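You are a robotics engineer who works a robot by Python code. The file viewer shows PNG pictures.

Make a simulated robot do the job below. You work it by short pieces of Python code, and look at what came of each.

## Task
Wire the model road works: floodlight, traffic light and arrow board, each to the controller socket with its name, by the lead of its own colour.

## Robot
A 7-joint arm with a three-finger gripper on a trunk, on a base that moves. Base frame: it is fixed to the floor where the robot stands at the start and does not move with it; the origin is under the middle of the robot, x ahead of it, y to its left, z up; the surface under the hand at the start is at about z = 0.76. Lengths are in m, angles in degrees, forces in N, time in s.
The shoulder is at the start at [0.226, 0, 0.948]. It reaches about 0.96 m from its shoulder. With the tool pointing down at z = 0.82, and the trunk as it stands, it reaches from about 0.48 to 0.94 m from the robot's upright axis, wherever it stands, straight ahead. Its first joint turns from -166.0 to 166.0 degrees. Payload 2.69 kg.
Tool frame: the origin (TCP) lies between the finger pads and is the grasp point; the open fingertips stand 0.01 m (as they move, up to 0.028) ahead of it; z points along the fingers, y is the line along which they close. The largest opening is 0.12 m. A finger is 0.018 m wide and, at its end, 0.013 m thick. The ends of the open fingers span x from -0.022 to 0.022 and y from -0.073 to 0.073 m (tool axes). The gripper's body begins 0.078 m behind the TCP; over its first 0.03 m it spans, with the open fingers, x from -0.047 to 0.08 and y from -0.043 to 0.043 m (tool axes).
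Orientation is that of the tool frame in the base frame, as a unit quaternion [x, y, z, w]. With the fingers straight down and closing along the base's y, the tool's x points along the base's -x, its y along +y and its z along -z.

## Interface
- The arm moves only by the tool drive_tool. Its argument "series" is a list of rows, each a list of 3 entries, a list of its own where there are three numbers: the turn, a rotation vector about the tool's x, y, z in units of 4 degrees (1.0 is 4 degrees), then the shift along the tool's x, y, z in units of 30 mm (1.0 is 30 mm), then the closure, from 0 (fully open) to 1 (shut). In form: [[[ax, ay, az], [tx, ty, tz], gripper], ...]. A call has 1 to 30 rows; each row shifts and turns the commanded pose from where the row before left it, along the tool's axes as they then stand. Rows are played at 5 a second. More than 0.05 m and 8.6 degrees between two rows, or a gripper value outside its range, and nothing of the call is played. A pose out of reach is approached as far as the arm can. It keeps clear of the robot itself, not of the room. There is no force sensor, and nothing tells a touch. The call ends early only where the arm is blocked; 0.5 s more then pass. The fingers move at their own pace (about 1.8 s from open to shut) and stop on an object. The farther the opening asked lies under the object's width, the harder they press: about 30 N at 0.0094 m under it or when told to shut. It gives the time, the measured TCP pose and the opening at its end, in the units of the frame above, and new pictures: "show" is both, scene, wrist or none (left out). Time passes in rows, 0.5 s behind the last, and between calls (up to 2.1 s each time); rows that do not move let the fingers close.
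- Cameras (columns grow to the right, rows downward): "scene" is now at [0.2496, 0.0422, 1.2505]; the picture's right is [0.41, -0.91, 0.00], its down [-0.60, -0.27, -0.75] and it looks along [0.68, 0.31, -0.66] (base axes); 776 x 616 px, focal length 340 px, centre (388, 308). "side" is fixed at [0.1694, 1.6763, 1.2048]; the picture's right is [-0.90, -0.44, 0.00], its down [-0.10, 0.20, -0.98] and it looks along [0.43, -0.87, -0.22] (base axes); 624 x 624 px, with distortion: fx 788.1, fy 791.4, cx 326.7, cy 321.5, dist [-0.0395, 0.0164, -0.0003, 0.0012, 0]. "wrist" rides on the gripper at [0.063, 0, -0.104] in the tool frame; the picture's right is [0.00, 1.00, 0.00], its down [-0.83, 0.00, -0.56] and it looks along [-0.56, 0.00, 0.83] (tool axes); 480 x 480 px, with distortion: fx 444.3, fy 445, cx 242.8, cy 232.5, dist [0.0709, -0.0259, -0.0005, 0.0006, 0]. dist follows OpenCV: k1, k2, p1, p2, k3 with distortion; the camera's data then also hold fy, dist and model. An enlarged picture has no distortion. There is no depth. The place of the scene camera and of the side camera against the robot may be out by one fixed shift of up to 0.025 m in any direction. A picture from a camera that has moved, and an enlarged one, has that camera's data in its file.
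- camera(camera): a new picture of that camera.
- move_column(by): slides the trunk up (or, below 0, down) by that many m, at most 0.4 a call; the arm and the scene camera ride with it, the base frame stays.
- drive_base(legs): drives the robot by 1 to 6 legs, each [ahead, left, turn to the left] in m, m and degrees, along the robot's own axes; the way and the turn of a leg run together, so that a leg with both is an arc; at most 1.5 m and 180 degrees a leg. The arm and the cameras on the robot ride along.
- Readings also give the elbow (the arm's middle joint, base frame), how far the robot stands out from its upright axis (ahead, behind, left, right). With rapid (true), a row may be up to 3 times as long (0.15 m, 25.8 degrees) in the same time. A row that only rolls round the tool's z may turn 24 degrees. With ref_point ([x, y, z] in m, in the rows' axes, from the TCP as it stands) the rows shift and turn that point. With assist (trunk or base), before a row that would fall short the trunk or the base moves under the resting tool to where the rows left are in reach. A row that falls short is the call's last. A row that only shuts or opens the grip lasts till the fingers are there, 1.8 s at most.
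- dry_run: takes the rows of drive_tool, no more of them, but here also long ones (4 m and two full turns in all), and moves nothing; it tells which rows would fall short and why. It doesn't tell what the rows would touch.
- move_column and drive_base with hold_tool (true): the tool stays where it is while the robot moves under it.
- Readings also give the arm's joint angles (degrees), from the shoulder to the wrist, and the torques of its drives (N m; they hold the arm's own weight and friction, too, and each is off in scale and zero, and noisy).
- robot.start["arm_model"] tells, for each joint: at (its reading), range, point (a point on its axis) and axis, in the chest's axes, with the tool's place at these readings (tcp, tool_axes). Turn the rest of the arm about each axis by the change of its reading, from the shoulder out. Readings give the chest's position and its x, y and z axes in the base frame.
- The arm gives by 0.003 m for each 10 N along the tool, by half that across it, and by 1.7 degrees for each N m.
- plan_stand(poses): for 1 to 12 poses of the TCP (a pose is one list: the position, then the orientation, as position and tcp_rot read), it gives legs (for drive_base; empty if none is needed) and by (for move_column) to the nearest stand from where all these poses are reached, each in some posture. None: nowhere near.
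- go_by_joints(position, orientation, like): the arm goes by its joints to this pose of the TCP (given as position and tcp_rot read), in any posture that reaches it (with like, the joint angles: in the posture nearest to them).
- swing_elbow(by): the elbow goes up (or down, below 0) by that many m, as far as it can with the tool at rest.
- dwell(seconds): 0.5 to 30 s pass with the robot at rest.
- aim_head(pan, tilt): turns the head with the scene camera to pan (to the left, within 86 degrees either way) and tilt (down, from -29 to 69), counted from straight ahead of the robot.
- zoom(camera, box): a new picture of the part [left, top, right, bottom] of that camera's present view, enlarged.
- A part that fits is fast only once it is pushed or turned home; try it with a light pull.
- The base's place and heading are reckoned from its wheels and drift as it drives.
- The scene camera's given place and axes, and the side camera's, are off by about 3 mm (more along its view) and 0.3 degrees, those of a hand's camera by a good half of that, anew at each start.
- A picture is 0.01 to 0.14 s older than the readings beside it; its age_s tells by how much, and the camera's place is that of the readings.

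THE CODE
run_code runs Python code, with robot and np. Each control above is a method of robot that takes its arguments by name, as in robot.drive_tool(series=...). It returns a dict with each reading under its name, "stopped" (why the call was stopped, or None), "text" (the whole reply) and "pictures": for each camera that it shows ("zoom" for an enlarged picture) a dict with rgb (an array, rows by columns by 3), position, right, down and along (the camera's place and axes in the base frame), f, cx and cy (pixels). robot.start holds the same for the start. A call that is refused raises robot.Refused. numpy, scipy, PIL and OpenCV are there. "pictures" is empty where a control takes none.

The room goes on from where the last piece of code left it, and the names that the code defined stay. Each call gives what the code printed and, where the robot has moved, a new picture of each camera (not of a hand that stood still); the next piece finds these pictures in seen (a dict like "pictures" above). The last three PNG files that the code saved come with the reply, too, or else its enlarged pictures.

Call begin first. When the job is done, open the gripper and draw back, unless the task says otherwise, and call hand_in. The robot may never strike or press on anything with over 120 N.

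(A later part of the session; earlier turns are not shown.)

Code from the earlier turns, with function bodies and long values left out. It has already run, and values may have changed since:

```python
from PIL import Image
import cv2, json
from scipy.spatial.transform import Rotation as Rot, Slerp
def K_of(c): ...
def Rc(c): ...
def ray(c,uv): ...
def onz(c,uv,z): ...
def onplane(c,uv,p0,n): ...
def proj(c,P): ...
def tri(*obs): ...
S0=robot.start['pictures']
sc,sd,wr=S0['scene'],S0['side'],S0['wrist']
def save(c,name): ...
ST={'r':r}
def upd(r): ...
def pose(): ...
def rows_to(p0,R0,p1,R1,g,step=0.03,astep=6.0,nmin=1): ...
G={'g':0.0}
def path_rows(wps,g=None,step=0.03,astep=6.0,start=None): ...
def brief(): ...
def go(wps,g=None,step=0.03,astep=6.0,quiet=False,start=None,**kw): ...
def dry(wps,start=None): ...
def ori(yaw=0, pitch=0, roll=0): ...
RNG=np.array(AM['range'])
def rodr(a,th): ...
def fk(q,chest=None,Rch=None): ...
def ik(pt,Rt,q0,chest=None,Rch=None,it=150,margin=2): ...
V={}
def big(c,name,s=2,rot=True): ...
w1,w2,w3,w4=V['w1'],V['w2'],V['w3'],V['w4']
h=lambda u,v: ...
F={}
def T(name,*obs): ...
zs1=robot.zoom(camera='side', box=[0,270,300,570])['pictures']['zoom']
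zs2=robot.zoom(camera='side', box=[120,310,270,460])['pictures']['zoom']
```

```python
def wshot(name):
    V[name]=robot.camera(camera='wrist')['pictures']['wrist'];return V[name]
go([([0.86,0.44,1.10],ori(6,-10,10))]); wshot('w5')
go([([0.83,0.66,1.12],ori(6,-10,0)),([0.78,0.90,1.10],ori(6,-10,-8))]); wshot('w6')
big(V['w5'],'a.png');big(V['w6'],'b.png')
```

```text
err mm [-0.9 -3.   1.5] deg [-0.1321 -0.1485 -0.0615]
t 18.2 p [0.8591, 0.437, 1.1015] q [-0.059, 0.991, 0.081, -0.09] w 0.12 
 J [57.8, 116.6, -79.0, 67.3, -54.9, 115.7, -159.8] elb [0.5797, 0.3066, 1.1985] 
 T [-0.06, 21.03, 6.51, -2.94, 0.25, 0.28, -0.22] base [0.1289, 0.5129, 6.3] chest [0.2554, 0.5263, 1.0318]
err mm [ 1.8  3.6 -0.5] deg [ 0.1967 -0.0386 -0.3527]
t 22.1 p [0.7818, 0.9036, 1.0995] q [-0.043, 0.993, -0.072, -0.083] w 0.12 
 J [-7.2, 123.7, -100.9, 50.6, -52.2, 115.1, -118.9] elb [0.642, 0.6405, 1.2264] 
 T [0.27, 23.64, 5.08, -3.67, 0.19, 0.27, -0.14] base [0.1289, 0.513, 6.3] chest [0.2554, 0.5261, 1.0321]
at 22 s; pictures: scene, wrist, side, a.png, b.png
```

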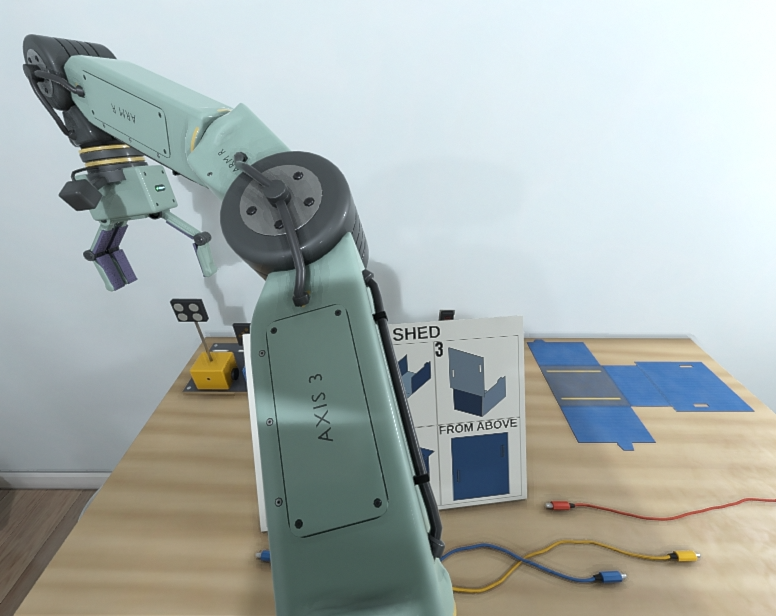

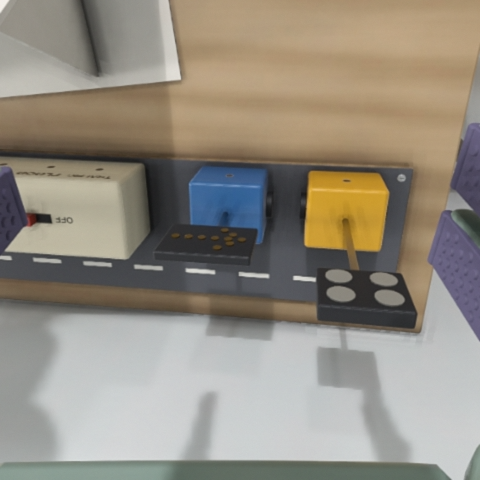

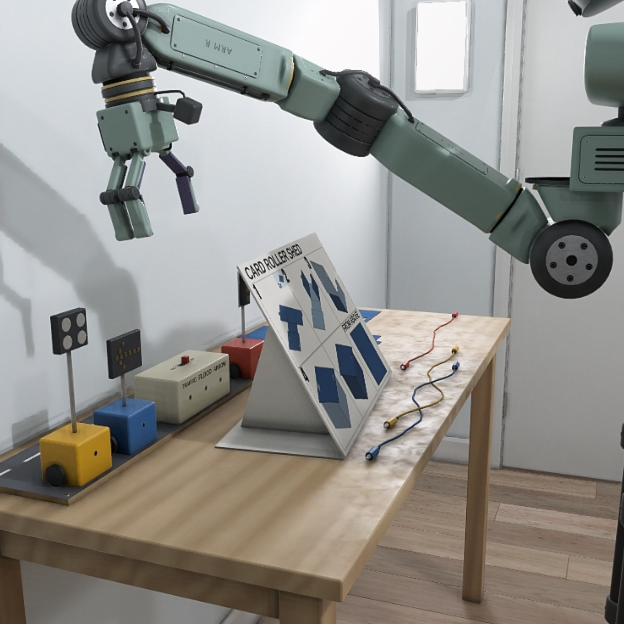

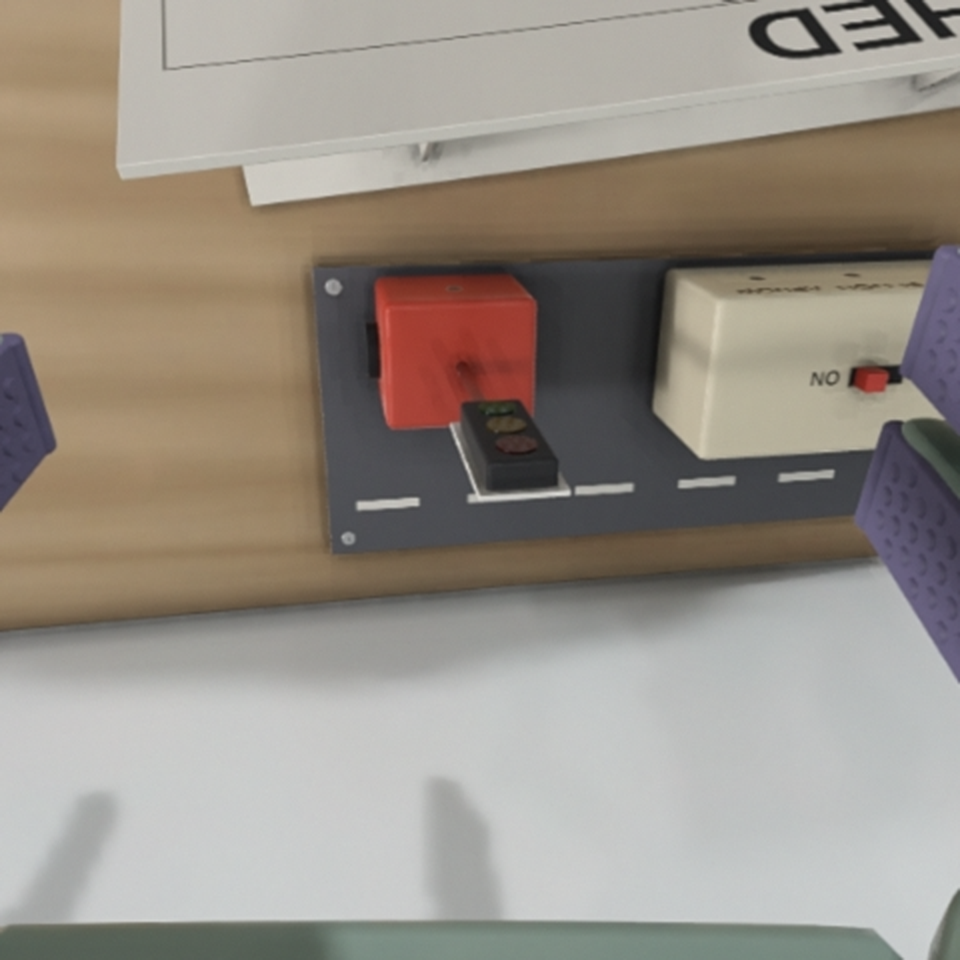

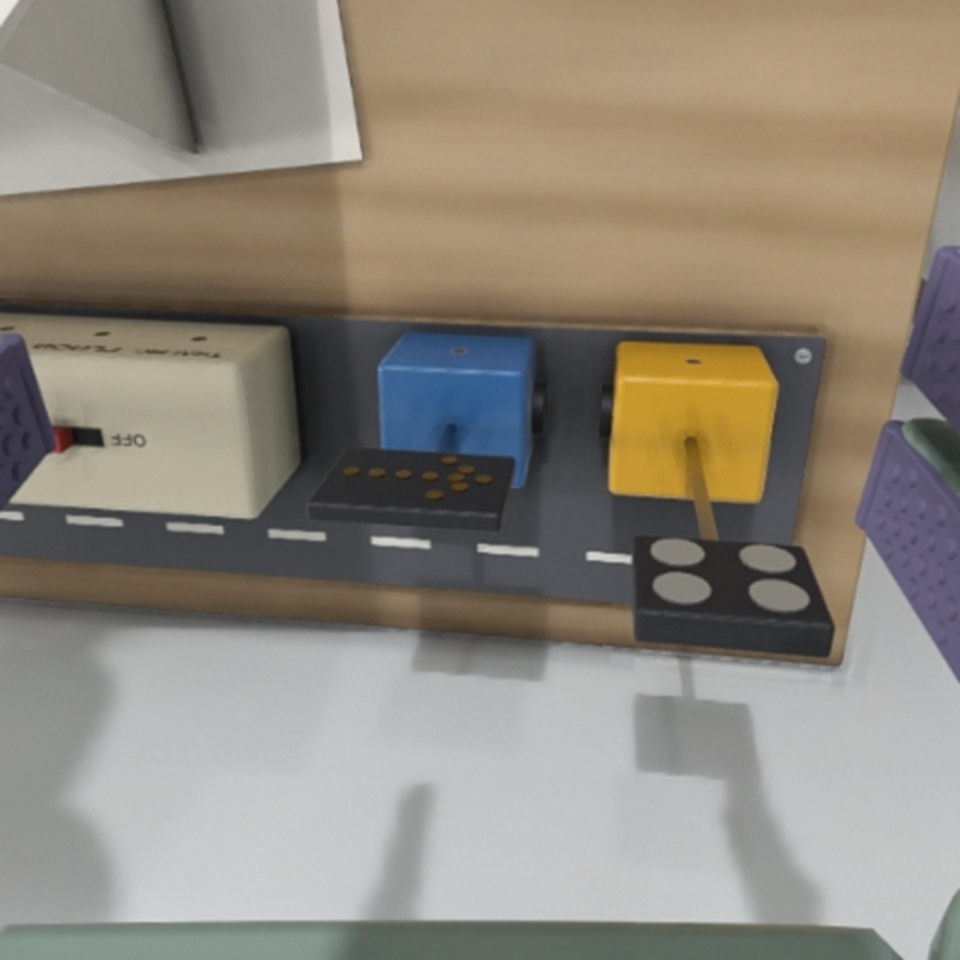

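```python
w5,w6=V['w5'],V['w6']
OB={
'ARROW':[(w3,h(413,151)),(w4,h(495,351)),(w5,h(757,278))],
'FLOOD':[(w3,h(515,152)),(w4,h(602,352)),(w5,h(852,275)),(w6,h(102,334))],
'TRAFFIC':[(w3,h(618,153)),(w4,h(709,353)),(w6,h(199,339))],
'red':[(w3,h(103,142)),(w4,h(173,345)),(w5,h(455,289))],
'blue':[(w3,h(887,154)),(w6,h(459,352))],
'yellow':[(w2,(449,194)),(w6,h(693,361))],
'baseBL':[(w4,h(869,168)),(w6,h(362,159))],
'baseBR':[(w4,h(4,259)),(w5,h(253,206))],
'gusL':[(w4,h(692,166)),(w6,h(197,152))],
'gusR':[(w4,h(175,220)),(w5,h(425,161))],
'screwFR':[(w3,h(16,133)),(w4,h(83,340)),(w5,h(333,287))],
'screwBR':[(w3,h(84,376)),(w4,h(117,594)),(w5,h(348,538))],
'redfoot':[(w3,h(100,222)),(w4,h(163,423)),(w5,h(463,368))],
'TLtopL':[(w4,h(60,548)),(w5,h(570,496))],
}
for k,o in OB.items(): T(k,*o)
SO={'ARROW':(zs2,(419,288)),'FLOOD':(zs2,(358,324)),'TRAFFIC':(zs2,(294,362)),'red':(zs2,(577,195)),'blue':(zs2,(99,476)),'yellow':(zs1,(202,379)),'baseBL':(zs2,(394,566)),'gusL':(zs2,(503,484)),'redfoot':(zs2,(514,135))}
A=np.zeros((3,3));b=np.zeros(3)
for k,(c,uv) in SO.items():
    o,v=ray(c,uv);M=np.eye(3)-np.outer(v,v);A+=M;b+=M@(F[k]-o);print(k,M@(F[k]-o)*1000)
dside=np.linalg.solve(A+0.01*np.eye(3),b);print(dside)
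def sh(c,d):
    c=dict(c);c['position']=np.array(c['position'])+d;return c
T('standTR',(w5,h(118,165)),(sh(sd,dside),(316,233)))
T('standTL',(w2,(374,187)),(sh(sd,dside),(238,266)))
```

```text
ARROW [0.8873 0.629  0.8048] [0.5 0.3 0.7]
FLOOD [0.8825 0.6789 0.804 ] [0.3 0.1 0.4 0.2]
TRAFFIC [0.8778 0.7288 0.8038] [0.2 0.3 0.1]
red [0.9019 0.4806 0.8048] [0.5 0.6 0.1]
blue [0.8655 0.8586 0.8036] [0.1 0.1]
yellow [0.8534 0.9664 0.8124] [1.6 1.6]
baseBL [0.7889 0.7969 0.7634] [0.2 0.2]
baseBR [0.8781 0.3879 0.7677] [0.1 0.1]
gusL [0.7962 0.7135 0.7633] [0.5 0.5]
gusR [0.8504 0.4674 0.762 ] [0.3 0.3]
screwFR [0.9122 0.4258 0.7725] [0.2 0.2 0.4]
screwBR [1.0512 0.4395 0.772 ] [0.4 0.7 0.9]
redfoot [0.9323 0.4837 0.829 ] [0.2 0.3 0.1]
TLtopL [0.9325 0.4982 0.9635] [0.1 0.1]
ARROW [ -0.8917   4.6691 -14.3985]
FLOOD [ -0.9022   5.0129 -14.6844]
TRAFFIC [ -0.3648   5.6921 -14.7157]
red [ -1.3056   4.0426 -15.0891]
blue [ -0.0513   6.6558 -14.273 ]
yellow [ 0.4942  3.4737 -5.5327]
baseBL [  0.0555   6.5467 -13.4728]
gusL [ -0.5164   6.2101 -14.8636]
redfoot [ -1.1883   3.9788 -15.7456]
[ 0.0032  0.     -0.0158]
standTR [0.8375 0.3784 1.025 ] [0.1 0.1]
standTL [0.7475 0.7875 1.0272] [1.4 1.4]
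at 22 s; pictures: none, as the robot has not moved
```

```python
TL,TR=F['standTL'],F['standTR']
C=(TL+TR)/2; psi=np.degrees(np.arctan2(-(TL-TR)[0],(TL-TR)[1]));print(C,psi,np.linalg.norm(TL-TR))
T('standBLfront',(w1,(305,65)),(sh(sd,dside),(345,457)))
ns=np.array([np.cos(np.radians(psi)),np.sin(np.radians(psi)),0])
d=TL-F['standBLfront'];print('lean',np.degrees(np.arctan2(d@ns,d[2])),np.linalg.norm(d))
rng=np.random.default_rng(0)
def iks(p,R,n=12,chest=None,Rch=None,margin=1):
    out=[]
    for i in range(n):
        q0=np.array(ST['r']['joint angles']) if i==0 else rng.uniform(RNG[:,0],RNG[:,1])*0.7
        q,ok=ik(p,R,q0,chest,Rch,margin=margin,it=80)
        if ok: out.append(q)
    return out
for sgn in (90,-90):
    R=ori(psi,-30)*Rot.from_euler('z',sgn,degrees=True)
    for dd in (-0.04,0.015):
        p=C+R.apply([0,0,dd])
        print(sgn,dd,p,R.apply([1,0,0]))
        for q in iks(p,R)[:4]: print('  ',np.round(q))
        dry([([0.8,0.6,1.1],ori(6,-10)),(p,R)])
```

```text
[0.7925 0.5829 1.0261] 12.405813400441398 0.4189089424130943
standBLfront [0.6007 0.7569 0.7687] [0.8 0.8]
lean 30.1199010414322 0.2988204921400458
90 -0.04 [0.812  0.5872 1.0607] [-0.2148  0.9767  0.    ]
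would fall short: row 4, 5 (row 4: joint 2, 6 at its end (1 is at the shoulder); short by 0.01 m and 21.0 degrees; no clear posture reaches the last pose from here; it does with the base 0.1 m ahead and 0.0 to the left; it does with the tool turned by [13.0, 3.0, -8.0] degrees about the base axes; with assist the robot looks for a place from which the rows are in reach)
90 0.015 [0.7852 0.5813 1.0131] [-0.2148  0.9767  0.    ]
   [ 43. 123. -98.  85. -40. 111. -56.]
   [  44.  119.  -94.   85.  137. -114.  127.]
   [ -46.  122.   97.   85. -143. -109.   45.]
   [ -47.  114.   88.   85.   43.  114. -141.]
every row is in reach
-90 -0.04 [0.812  0.5872 1.0607] [ 0.2148 -0.9767  0.    ]
would fall short: row 4, 5, 6 (row 4: joint 6, 7 at its end (1 is at the shoulder); short by 0.005 m and 9.0 degrees; no clear posture reaches the last pose from here; it does with the base 0.1 m ahead and 0.0 to the left; it does with the tool turned by [3.0, -15.0, 0.0] degrees about the base axes; with assist the robot looks for a place from which the rows are in reach)
-90 0.015 [0.7852 0.5813 1.0131] [ 0.2148 -0.9767  0.    ]
   [ 43. 123. -99.  85. -40. 111. 124.]
   [  44.  119.  -94.   85.  137. -114.  -53.]
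   [-46. 122.  98.  85.  37. 109.  45.]
   [-47. 114.  88.  85.  43. 114.  39.]
would fall short: row 4, 5, 6 (row 4: joint 6, 7 at its end (1 is at the shoulder); short by 0.005 m and 6.0 degrees; another posture of the arm reaches the last pose; with assist the robot looks for a place from which the rows are in reach)
at 22 s; pictures: scene, wrist, side
```

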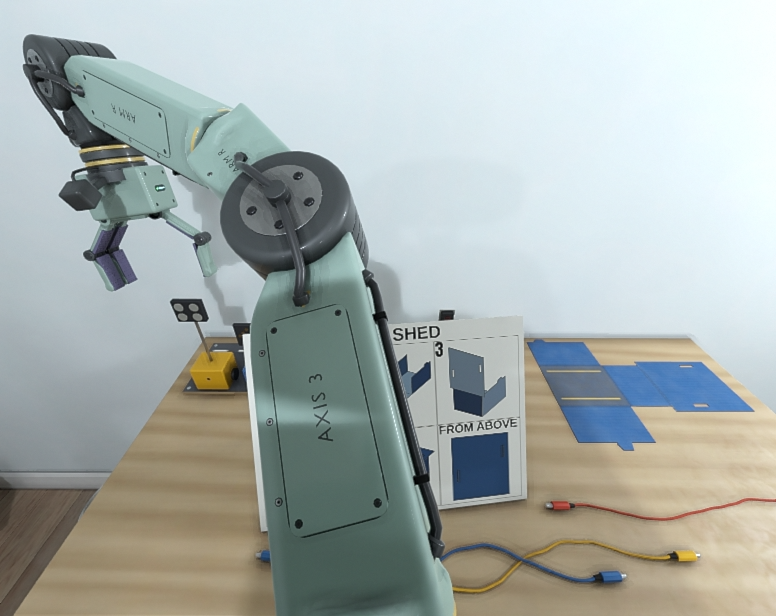

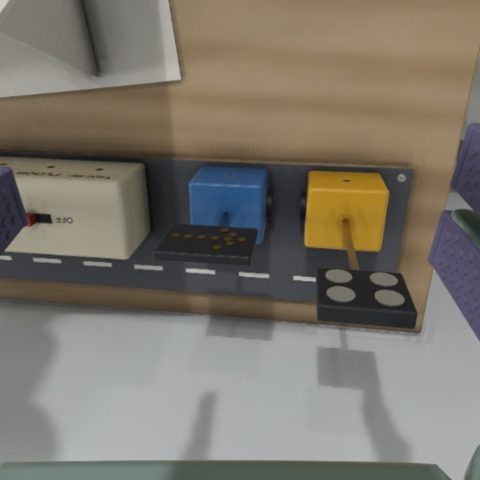

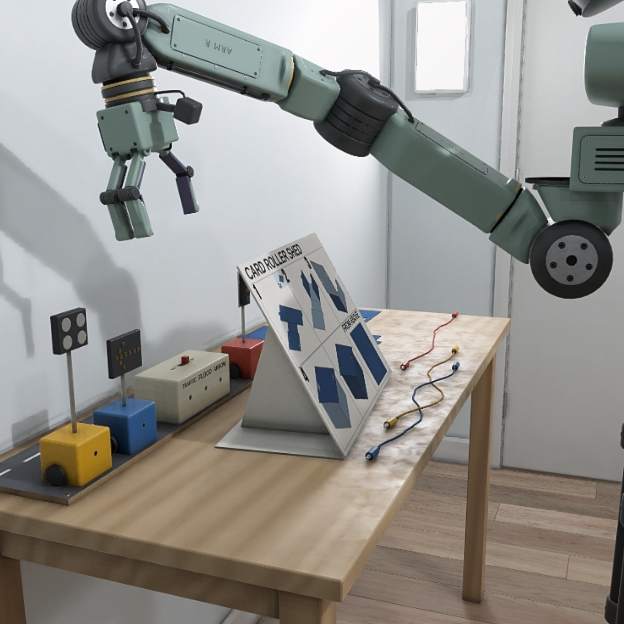

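```python
Rz90=Rot.from_euler('z',90,degrees=True)
Rg=ori(psi,-30)*Rz90
nb=ns*np.cos(np.radians(30))-np.array([0,0,0.5])
Cm=C+0.002*nb
Ra=ori(psi,-12)*Rz90
wp=[([0.80,0.70,1.11],ori(6,-8)),(Cm+np.array([0.012,0.003,0.07]),Ra)]
dry(wp+[(Cm+np.array([0.003,0.001,0.012]),ori(psi,-22)*Rz90),(Cm+Rg.apply([0,0,0.018]),Rg)])
go(wp,g=0.4)
```

```text
every row is in reach
err mm [ 0.8294 -1.1868  1.9273] deg [-0.4132  0.131   0.1339]
t 26.8 p [0.807, 0.5851, 1.097] q [0.622, 0.775, -0.085, -0.064] w 0.0716 
 J [48.5, 122.3, -79.0, 83.7, -50.9, 112.6, -52.3] elb [0.5985, 0.3584, 1.2322] 
 T [0.53, 17.7, 7.08, -3.97, 0.03, 0.26, -0.18] base [0.1289, 0.513, 6.3] chest [0.2555, 0.5269, 1.0321]
at 27 s; pictures: scene, wrist, side
```

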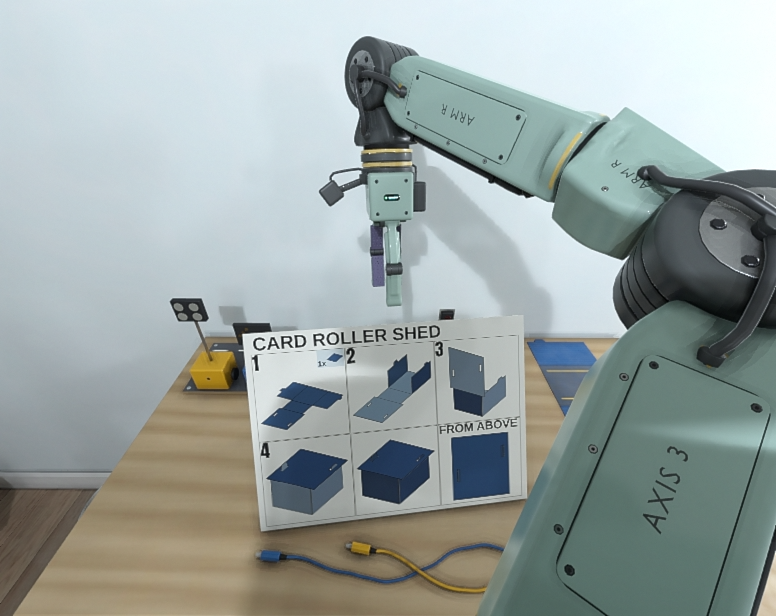

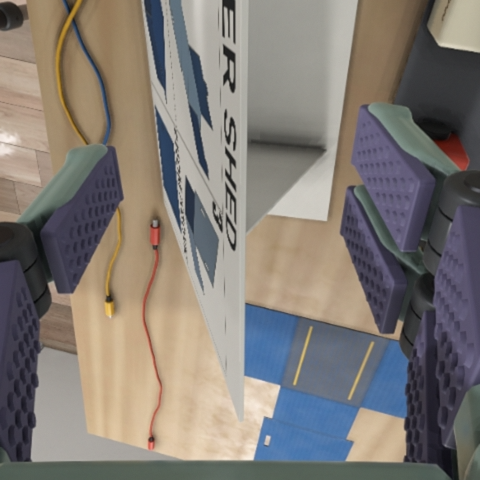

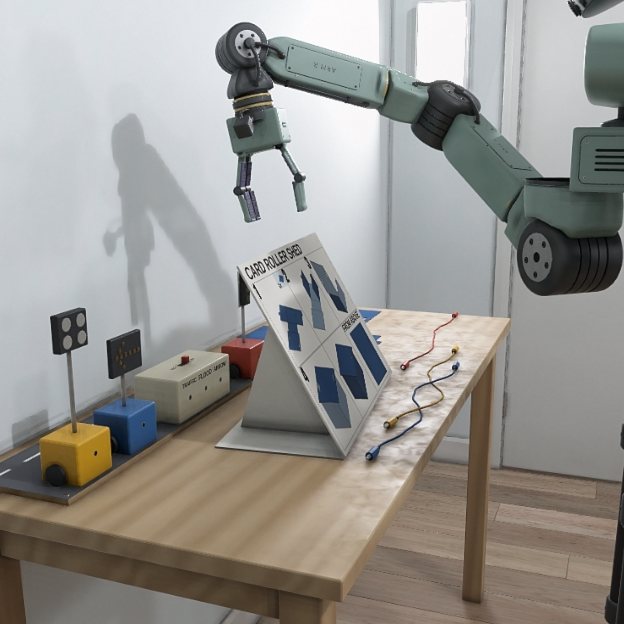

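```python
go([(Cm+np.array([0.003,0.001,0.02]),ori(psi,-20)*Rz90),(Cm+Rg.apply([0,0,0.012]),Rg)],step=0.015,astep=3)
go([(Cm+Rg.apply([0,0,0.012]),Rg)],g=0.75)
upd(robot.dwell(seconds=1))
z=robot.zoom(camera='side', box=[200,160,360,320])['pictures']['zoom']
```

```text
err mm [-0.9107  0.9022  1.1196] deg [0.3668 0.0497 0.2684]
t 28.9 p [0.7874, 0.5829, 1.0158] q [0.603, 0.755, -0.2, -0.164] w 0.0716 
 J [43.6, 118.0, -92.5, 83.9, -44.0, 115.1, -52.7] elb [0.6288, 0.3704, 1.1976] 
 T [0.07, 19.98, 7.41, -3.72, 0.44, 0.74, -0.19] base [0.1289, 0.5129, 6.3] chest [0.2553, 0.5272, 1.0303]
err mm [0.0893 0.1022 0.6196] deg [-0.0695  0.0023 -0.115 ]
t 29.7 p [0.7884, 0.5821, 1.0153] q [0.606, 0.752, -0.202, -0.162] w 0.0298 
 J [43.4, 117.9, -92.7, 83.8, -44.3, 115.2, -52.5] elb [0.6315, 0.3715, 1.1963] 
 T [0.36, 19.21, 7.43, -3.2, 0.36, 0.72, -0.2] base [0.1289, 0.5129, 6.3] chest [0.2553, 0.5272, 1.0305]
at 31 s; pictures: scene, wrist, side, 043_zoom.png
```

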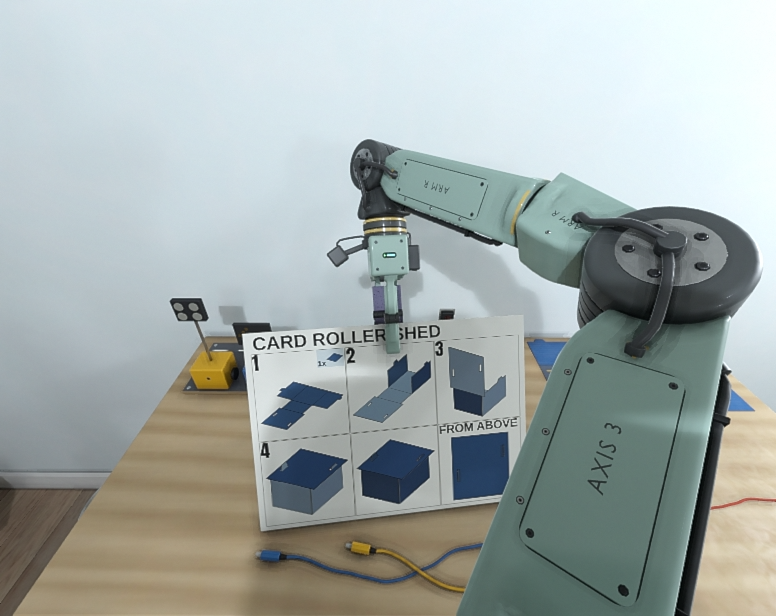

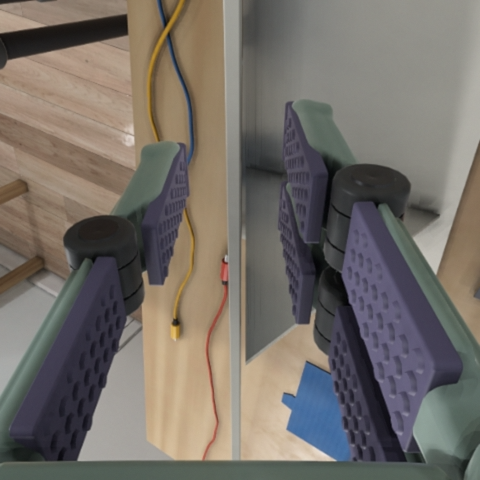

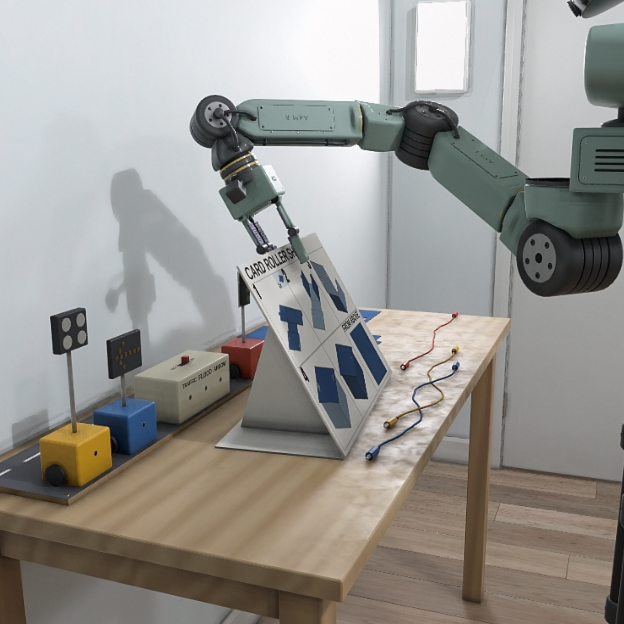

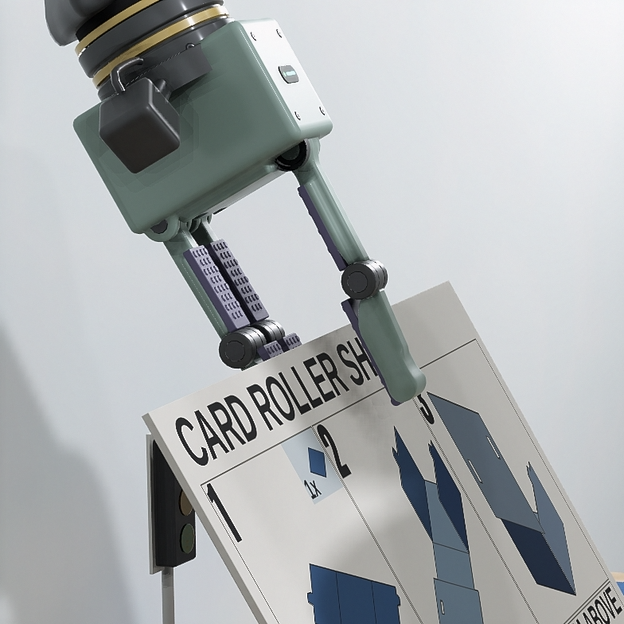

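```python
def grip(g,n=1):
    G['g']=g
    r=upd(robot.drive_tool(series=[[[0,0,0],[0,0,0],float(g)]]*n));return r
def rel(dp=(0,0,0),drot=(0,0,0),n=1,g=None,quiet=False):
    # shift/turn given in base axes, relative to the commanded pose
    p,R=pose()
    if g is not None: G['g']=g
    R1=Rot.from_rotvec(np.radians(drot))*R
    rows=rows_to(p,R,p+np.array(dp,float),R1,G['g'],nmin=n)
    r=upd(robot.drive_tool(series=rows))
    if not quiet: print('moved mm',(pose()[0]-p)*1000); brief()
    return r
zb0=robot.zoom(camera='side', box=[200,380,360,480])['pictures']['zoom']
p,R=pose()
rel(R.apply([0,-0.001,0]))
grip(1.0); brief()
zb1=robot.zoom(camera='side', box=[200,380,360,480])['pictures']['zoom']
rel([0,0,0.004],n=2)
zb2=robot.zoom(camera='side', box=[200,380,360,480])['pictures']['zoom']
Image.fromarray(np.vstack([zb0['rgb'],zb1['rgb'],zb2['rgb']])).save('a.png')
```

```text
moved mm [-0.1  0.   0.1]
t 31.0 p [0.7884, 0.5822, 1.0154] q [0.606, 0.752, -0.202, -0.162] w 0.0298 
 J [43.4, 118.0, -92.7, 83.8, -44.3, 115.2, -52.5] elb [0.6315, 0.3715, 1.1963] 
 T [-0.08, 19.17, 7.05, -3.61, 0.38, 0.69, -0.17] base [0.1289, 0.5129, 6.3] chest [0.2553, 0.5272, 1.0305]
t 31.8 p [0.789, 0.582, 1.0152] q [0.606, 0.753, -0.202, -0.161] w 0.0031 
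 J [43.6, 118.0, -92.6, 84.0, -44.2, 115.1, -52.4] elb [0.6288, 0.3724, 1.1989] 
 T [0.01, 18.85, 7.36, -3.34, 0.43, 0.96, -0.2] base [0.1289, 0.513, 6.3] chest [0.2554, 0.5272, 1.0304]
moved mm [ 0.5 -1.8  2.3]
t 32.5 p [0.7895, 0.5802, 1.0175] q [0.607, 0.753, -0.2, -0.16] w 0.0031 
 J [43.6, 118.2, -92.4, 83.6, -44.3, 115.4, -52.6] elb [0.6298, 0.37, 1.1994] 
 T [0.6, 20.53, 8.1, -3.79, 0.67, 1.18, -0.19] base [0.1289, 0.5129, 6.3] chest [0.2554, 0.5272, 1.0304]
at 33 s; pictures: scene, wrist, side, a.png
```

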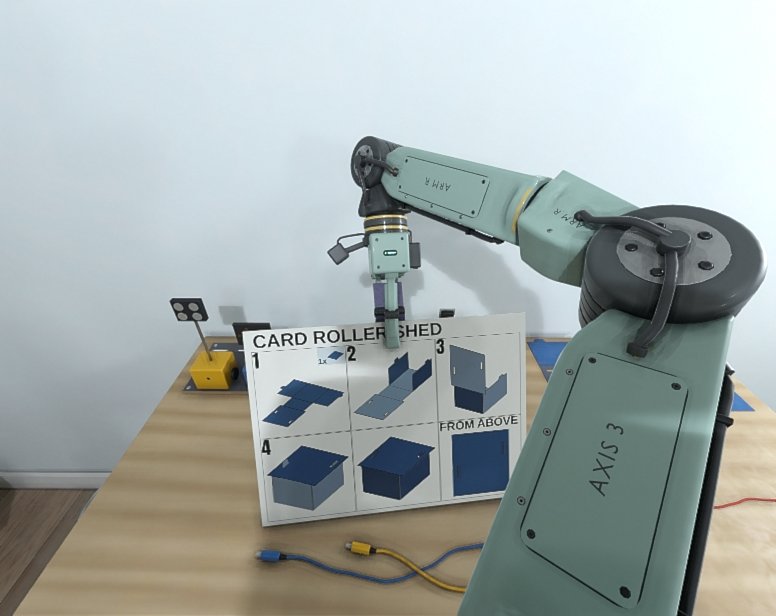

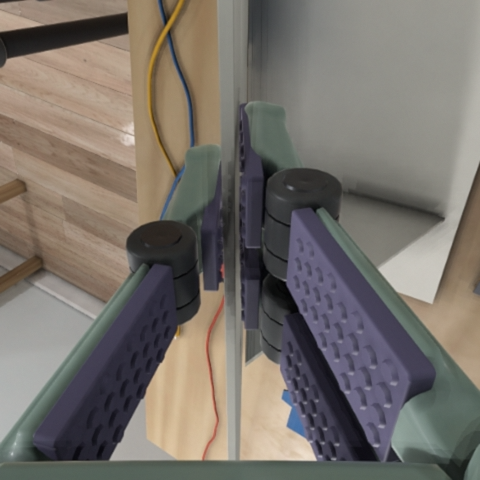

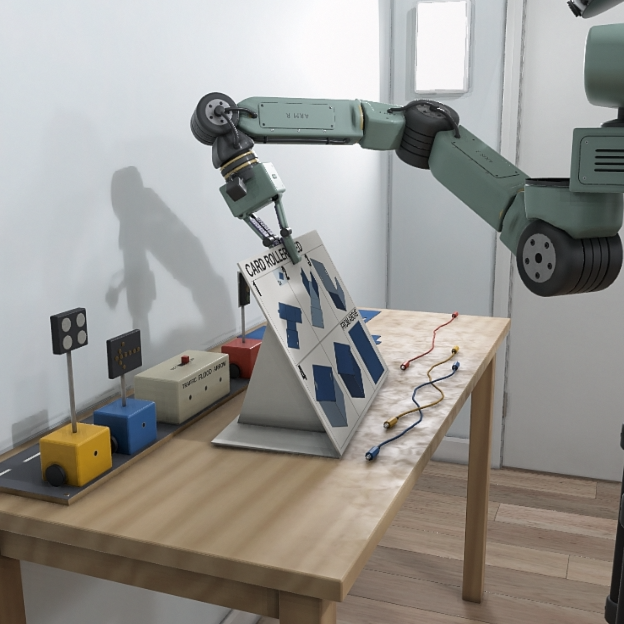

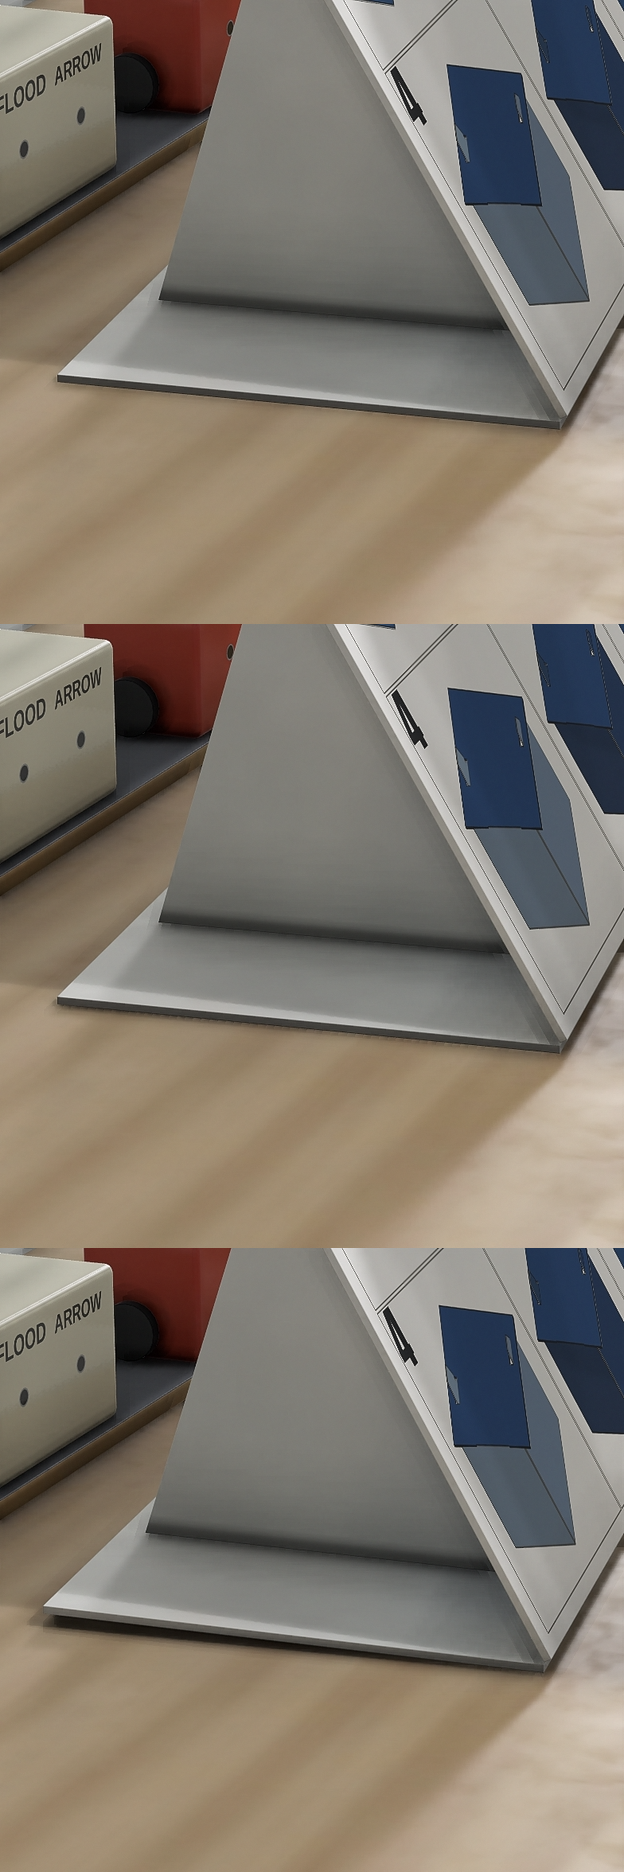

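```python
rel([0,0,-0.004],n=2)
GRIP0=(np.array([0.789,0.582,1.0152]),Rot.from_quat([0.606,0.753,-0.202,-0.161]))
def ortho(c,x0,x1,y0,y1,z=0.76,res=0.0015):
    xs=np.arange(x1,x0,-res);ys=np.arange(y1,y0,-res)
    X,Y=np.meshgrid(xs,ys,indexing='ij');P=np.stack([X,Y,np.full_like(X,z)],-1).reshape(-1,3)
    q=(P-np.array(c['position']))@np.linalg.inv(Rc(c)).T
    uv=proj(c,P).reshape(X.shape+(2,)).astype(np.float32)
    bad=((q[:,2]<0.01)|(np.hypot(q[:,0],q[:,1])>1.6*np.abs(q[:,2]))).reshape(X.shape);uv[bad]=-10
    im=cv2.remap(c['rgb'],uv[...,0],uv[...,1],cv2.INTER_CUBIC).copy()
    for x in np.arange(np.ceil(x0*10)/10,x1,0.1):
        r_=int((x1-x)/res);cv2.line(im,(0,r_),(im.shape[1],r_),(0,255,0),1);cv2.putText(im,'%.1f'%x,(2,r_-2),0,0.45,(0,255,0),1)
    for y in np.arange(np.ceil(y0*10)/10,y1,0.1):
        c_=int((y1-y)/res);cv2.line(im,(c_,0),(c_,im.shape[0]),(0,255,0),1);cv2.putText(im,'%.1f'%y,(c_+2,12),0,0.45,(0,255,0),1)
    return im
Image.fromarray(ortho(S0['wrist'],0.45,1.25,-0.3,0.55,res=0.001)).save('a.png')
Image.fromarray(ortho(S0['scene'],0.4,1.25,-0.3,1.15,res=0.0013)).save('b.png')
z=robot.zoom(camera='side', box=[230,290,400,380])['pictures']['zoom']
```

```text
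moved mm [-0.7  2.7 -1.6]
t 33.2 p [0.7888, 0.5829, 1.0159] q [0.605, 0.752, -0.203, -0.162] w 0.0031 
 J [43.3, 117.9, -92.6, 83.6, -44.3, 115.4, -52.4] elb [0.6298, 0.3713, 1.1983] 
 T [0.25, 18.29, 6.59, -3.02, 0.44, 0.97, -0.21] base [0.1289, 0.513, 6.3] chest [0.2554, 0.5273, 1.0305]
at 33 s; pictures: scene, wrist, side, a.png, b.png
```

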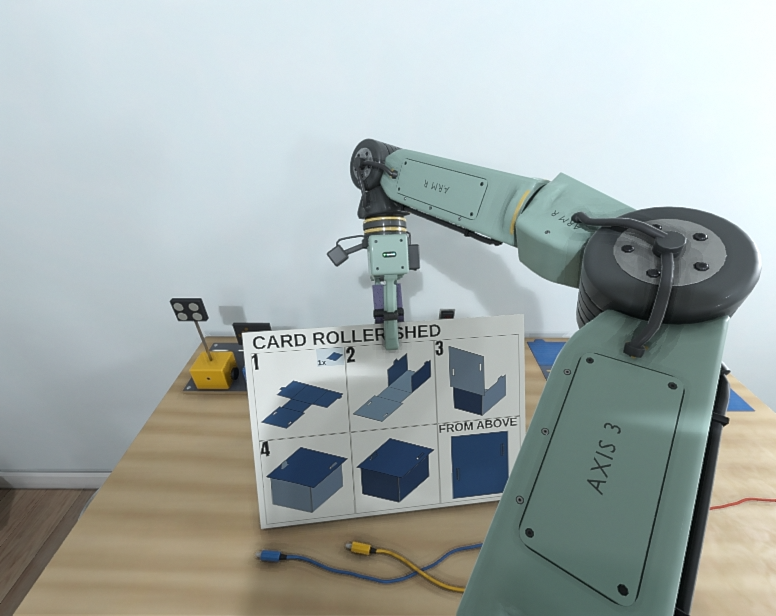

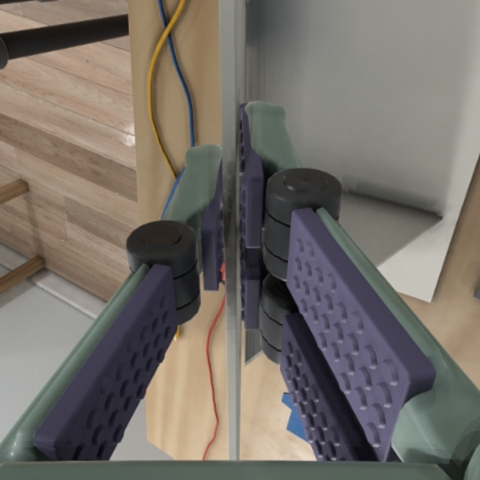

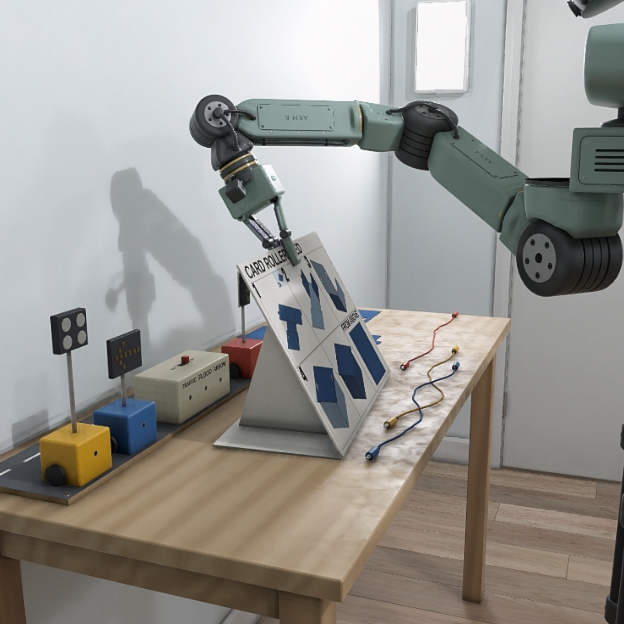

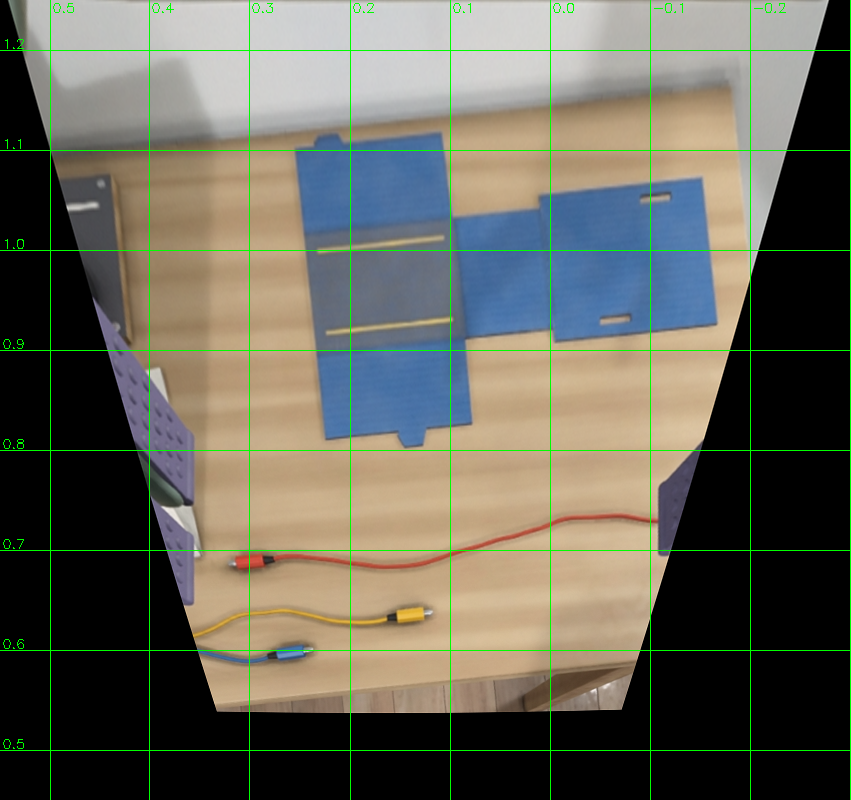

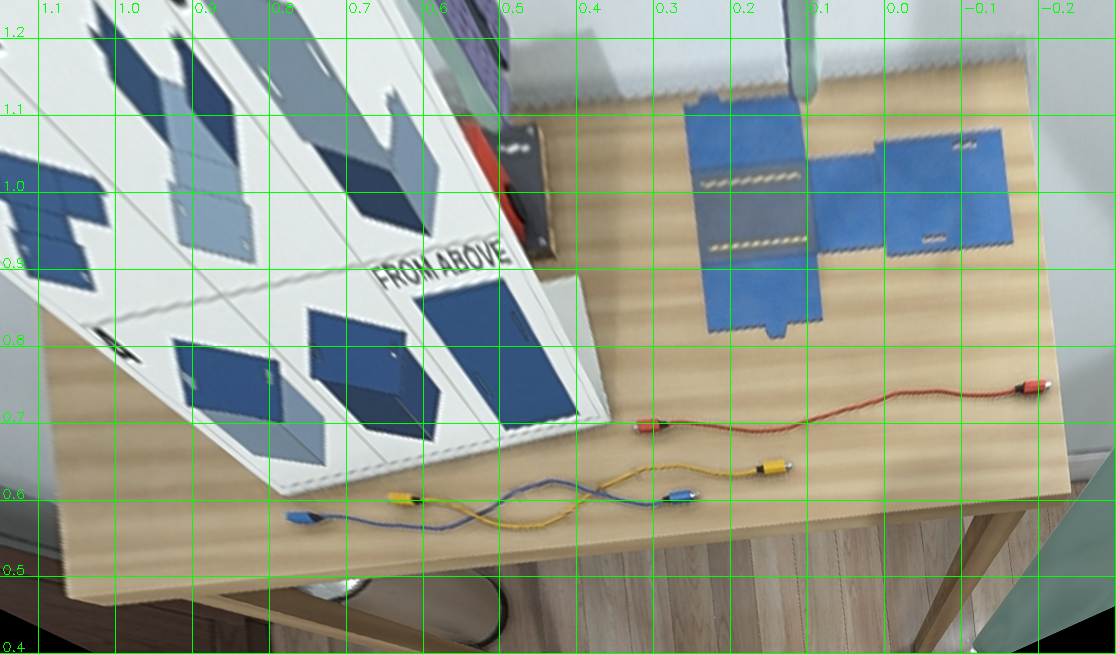

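```python
p0,R0=pose()
ts=np.array([-ns[1],ns[0],0])
E=p0-ns*((p0-F['standBLfront'])@ns-0.003);E[2]=0.760
print(E,p0-E)
def pivot(p,R,E,axis,ang):
    Q=Rot.from_rotvec(np.radians(ang)*axis);return (E+Q.apply(p-E),Q*R)
wps=[pivot(p0,R0,E,ts,-a) for a in np.arange(2,18.1,2)]
print(wps[-1][0])
dry(wps+[(wps[-1][0]+[0,0,0.045],None)])
go(wps,step=0.02,astep=3)
```

```text
[0.6488 0.5521 0.76  ] [0.14   0.0308 0.2559]
[0.7047 0.5644 1.0477]
every row is in reach
err mm [-1.0166 -0.7041 -1.0738] deg [-0.1927 -0.3781 -0.1624]
t 35.6 p [0.7037, 0.5637, 1.0466] q [0.625, 0.774, -0.082, -0.062] w 0.0031 
 J [65.3, 118.1, -69.2, 111.0, -47.6, 105.3, -41.4] elb [0.544, 0.2868, 1.2156] 
 T [0.01, 14.5, 7.28, -4.91, 0.36, 0.45, -0.14] base [0.1289, 0.5129, 6.3] chest [0.2561, 0.5263, 1.0333]
at 36 s; pictures: scene, wrist, side
```

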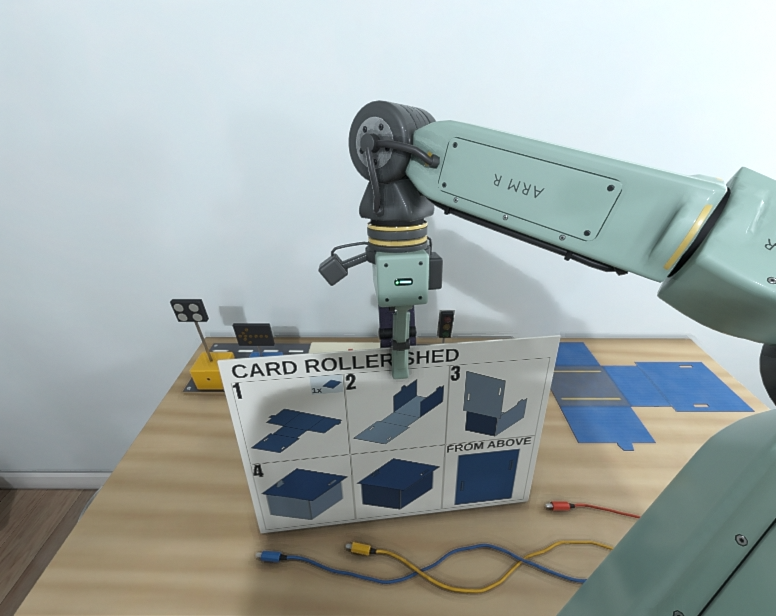

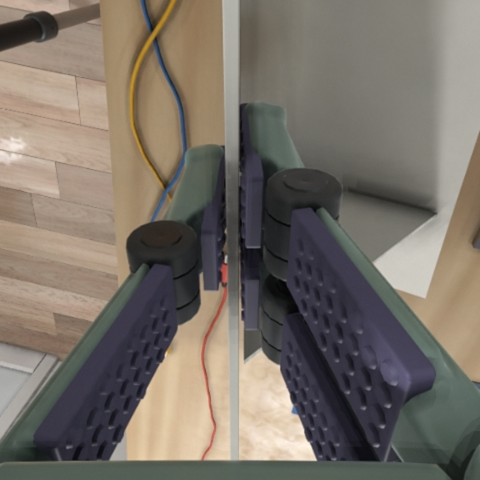

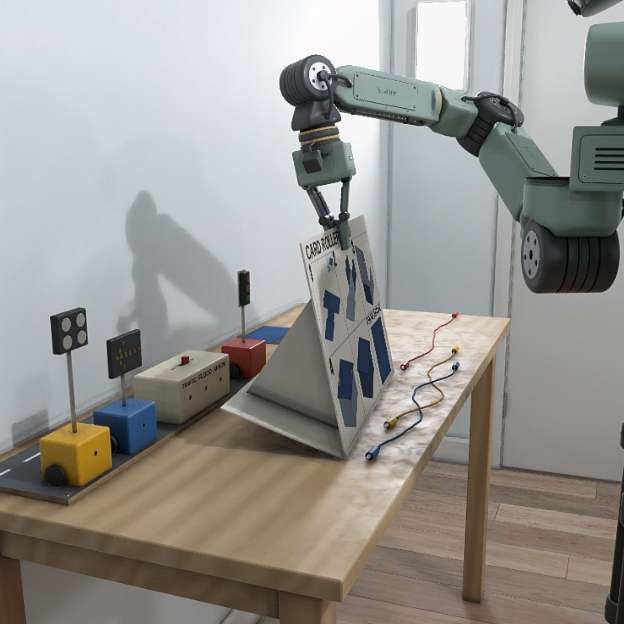

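```python
p1,R1=wps[-1]
STAND_TIP=(p1.copy(),R1)
go([(p1+[0,0,0.045],R1)],step=0.008)
Rq=Rot.from_euler('z',6-psi,degrees=True)
go([(p1+[0,0,0.045],Rq*R1)],astep=1.5)
```

```text
err mm [1.6834 0.1959 0.3262] deg [ 0.1515 -0.0076  0.3689]
t 37.2 p [0.7064, 0.5646, 1.093] q [0.621, 0.777, -0.082, -0.066] w 0.0031 
 J [64.2, 120.5, -66.0, 105.0, -44.5, 110.3, -42.8] elb [0.5437, 0.2948, 1.2272] 
 T [0.39, 14.11, 7.57, -5.12, 0.3, 0.35, -0.14] base [0.1289, 0.513, 6.3] chest [0.2561, 0.5264, 1.0333]
err mm [-1.4166  0.4959 -0.0738] deg [ 0.2244  0.4231 -0.0159]
t 38.5 p [0.7033, 0.5649, 1.0926] q [0.665, 0.738, -0.08, -0.074] w 0.0031 
 J [64.0, 118.9, -65.0, 105.0, -44.2, 110.8, -35.0] elb [0.5452, 0.2937, 1.2207] 
 T [-0.37, 14.57, 7.33, -4.9, 0.36, 0.39, -0.17] base [0.1289, 0.5129, 6.3] chest [0.2559, 0.527, 1.0312]
at 39 s; pictures: scene, wrist, side
```

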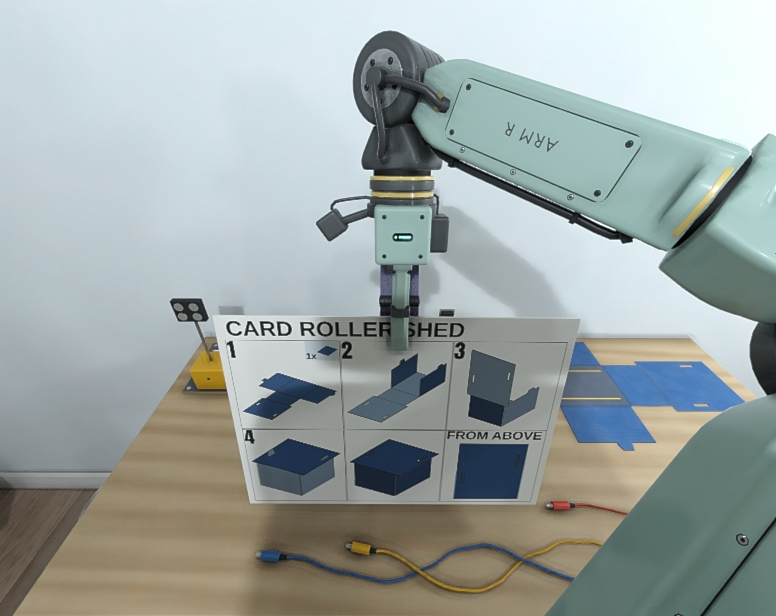

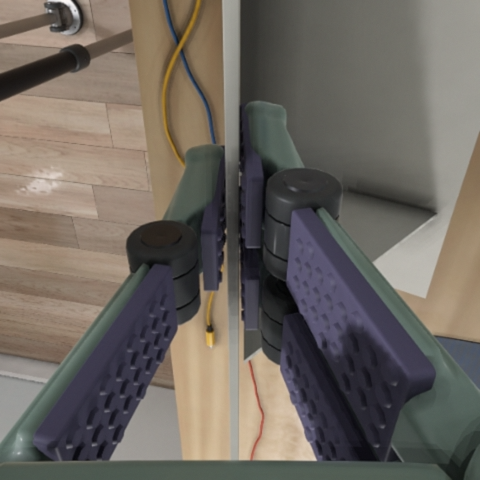

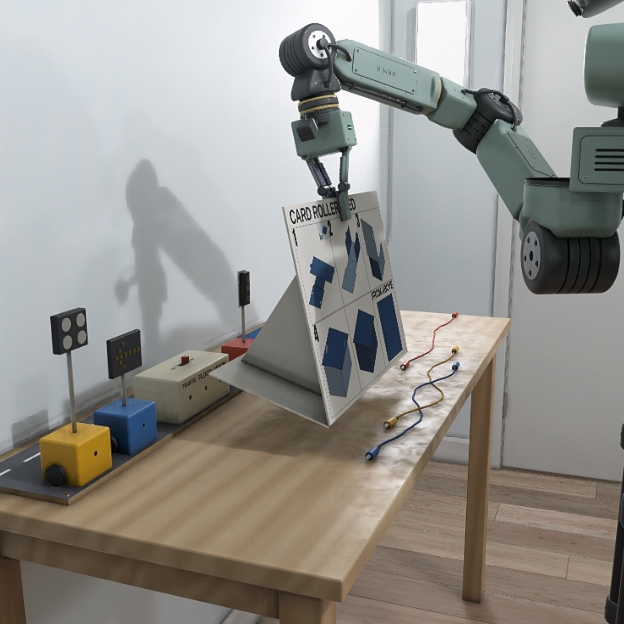

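```python
BASE_A=ST['r']['robot x, y, heading']
r=upd(robot.drive_base(legs=[[0,-0.515,0]])); brief()
r=upd(robot.drive_base(legs=[[0.07,0,0]])); brief()
```

```text
t 43.0 p [0.7552, 0.0394, 1.0912] q [0.668, 0.736, -0.079, -0.073] w 0.0031 
 J [64.0, 118.9, -65.0, 105.0, -44.2, 110.8, -35.0] elb [0.5971, -0.2307, 1.2184] 
 T [-0.03, 14.7, 7.37, -4.81, 0.33, 0.32, -0.19] base [0.1847, -0.009, 5.8] chest [0.307, 0.0032, 1.0314]
t 44.5 p [0.8241, 0.0462, 1.0925] q [0.668, 0.736, -0.08, -0.073] w 0.0031 
 J [64.0, 118.9, -65.1, 105.0, -44.2, 110.8, -35.0] elb [0.664, -0.225, 1.2159] 
 T [0.08, 14.22, 7.65, -4.34, 0.27, 0.22, -0.17] base [0.252, -0.0025, 5.6] chest [0.3762, 0.0099, 1.0318]
at 44 s; pictures: scene, wrist, side
```

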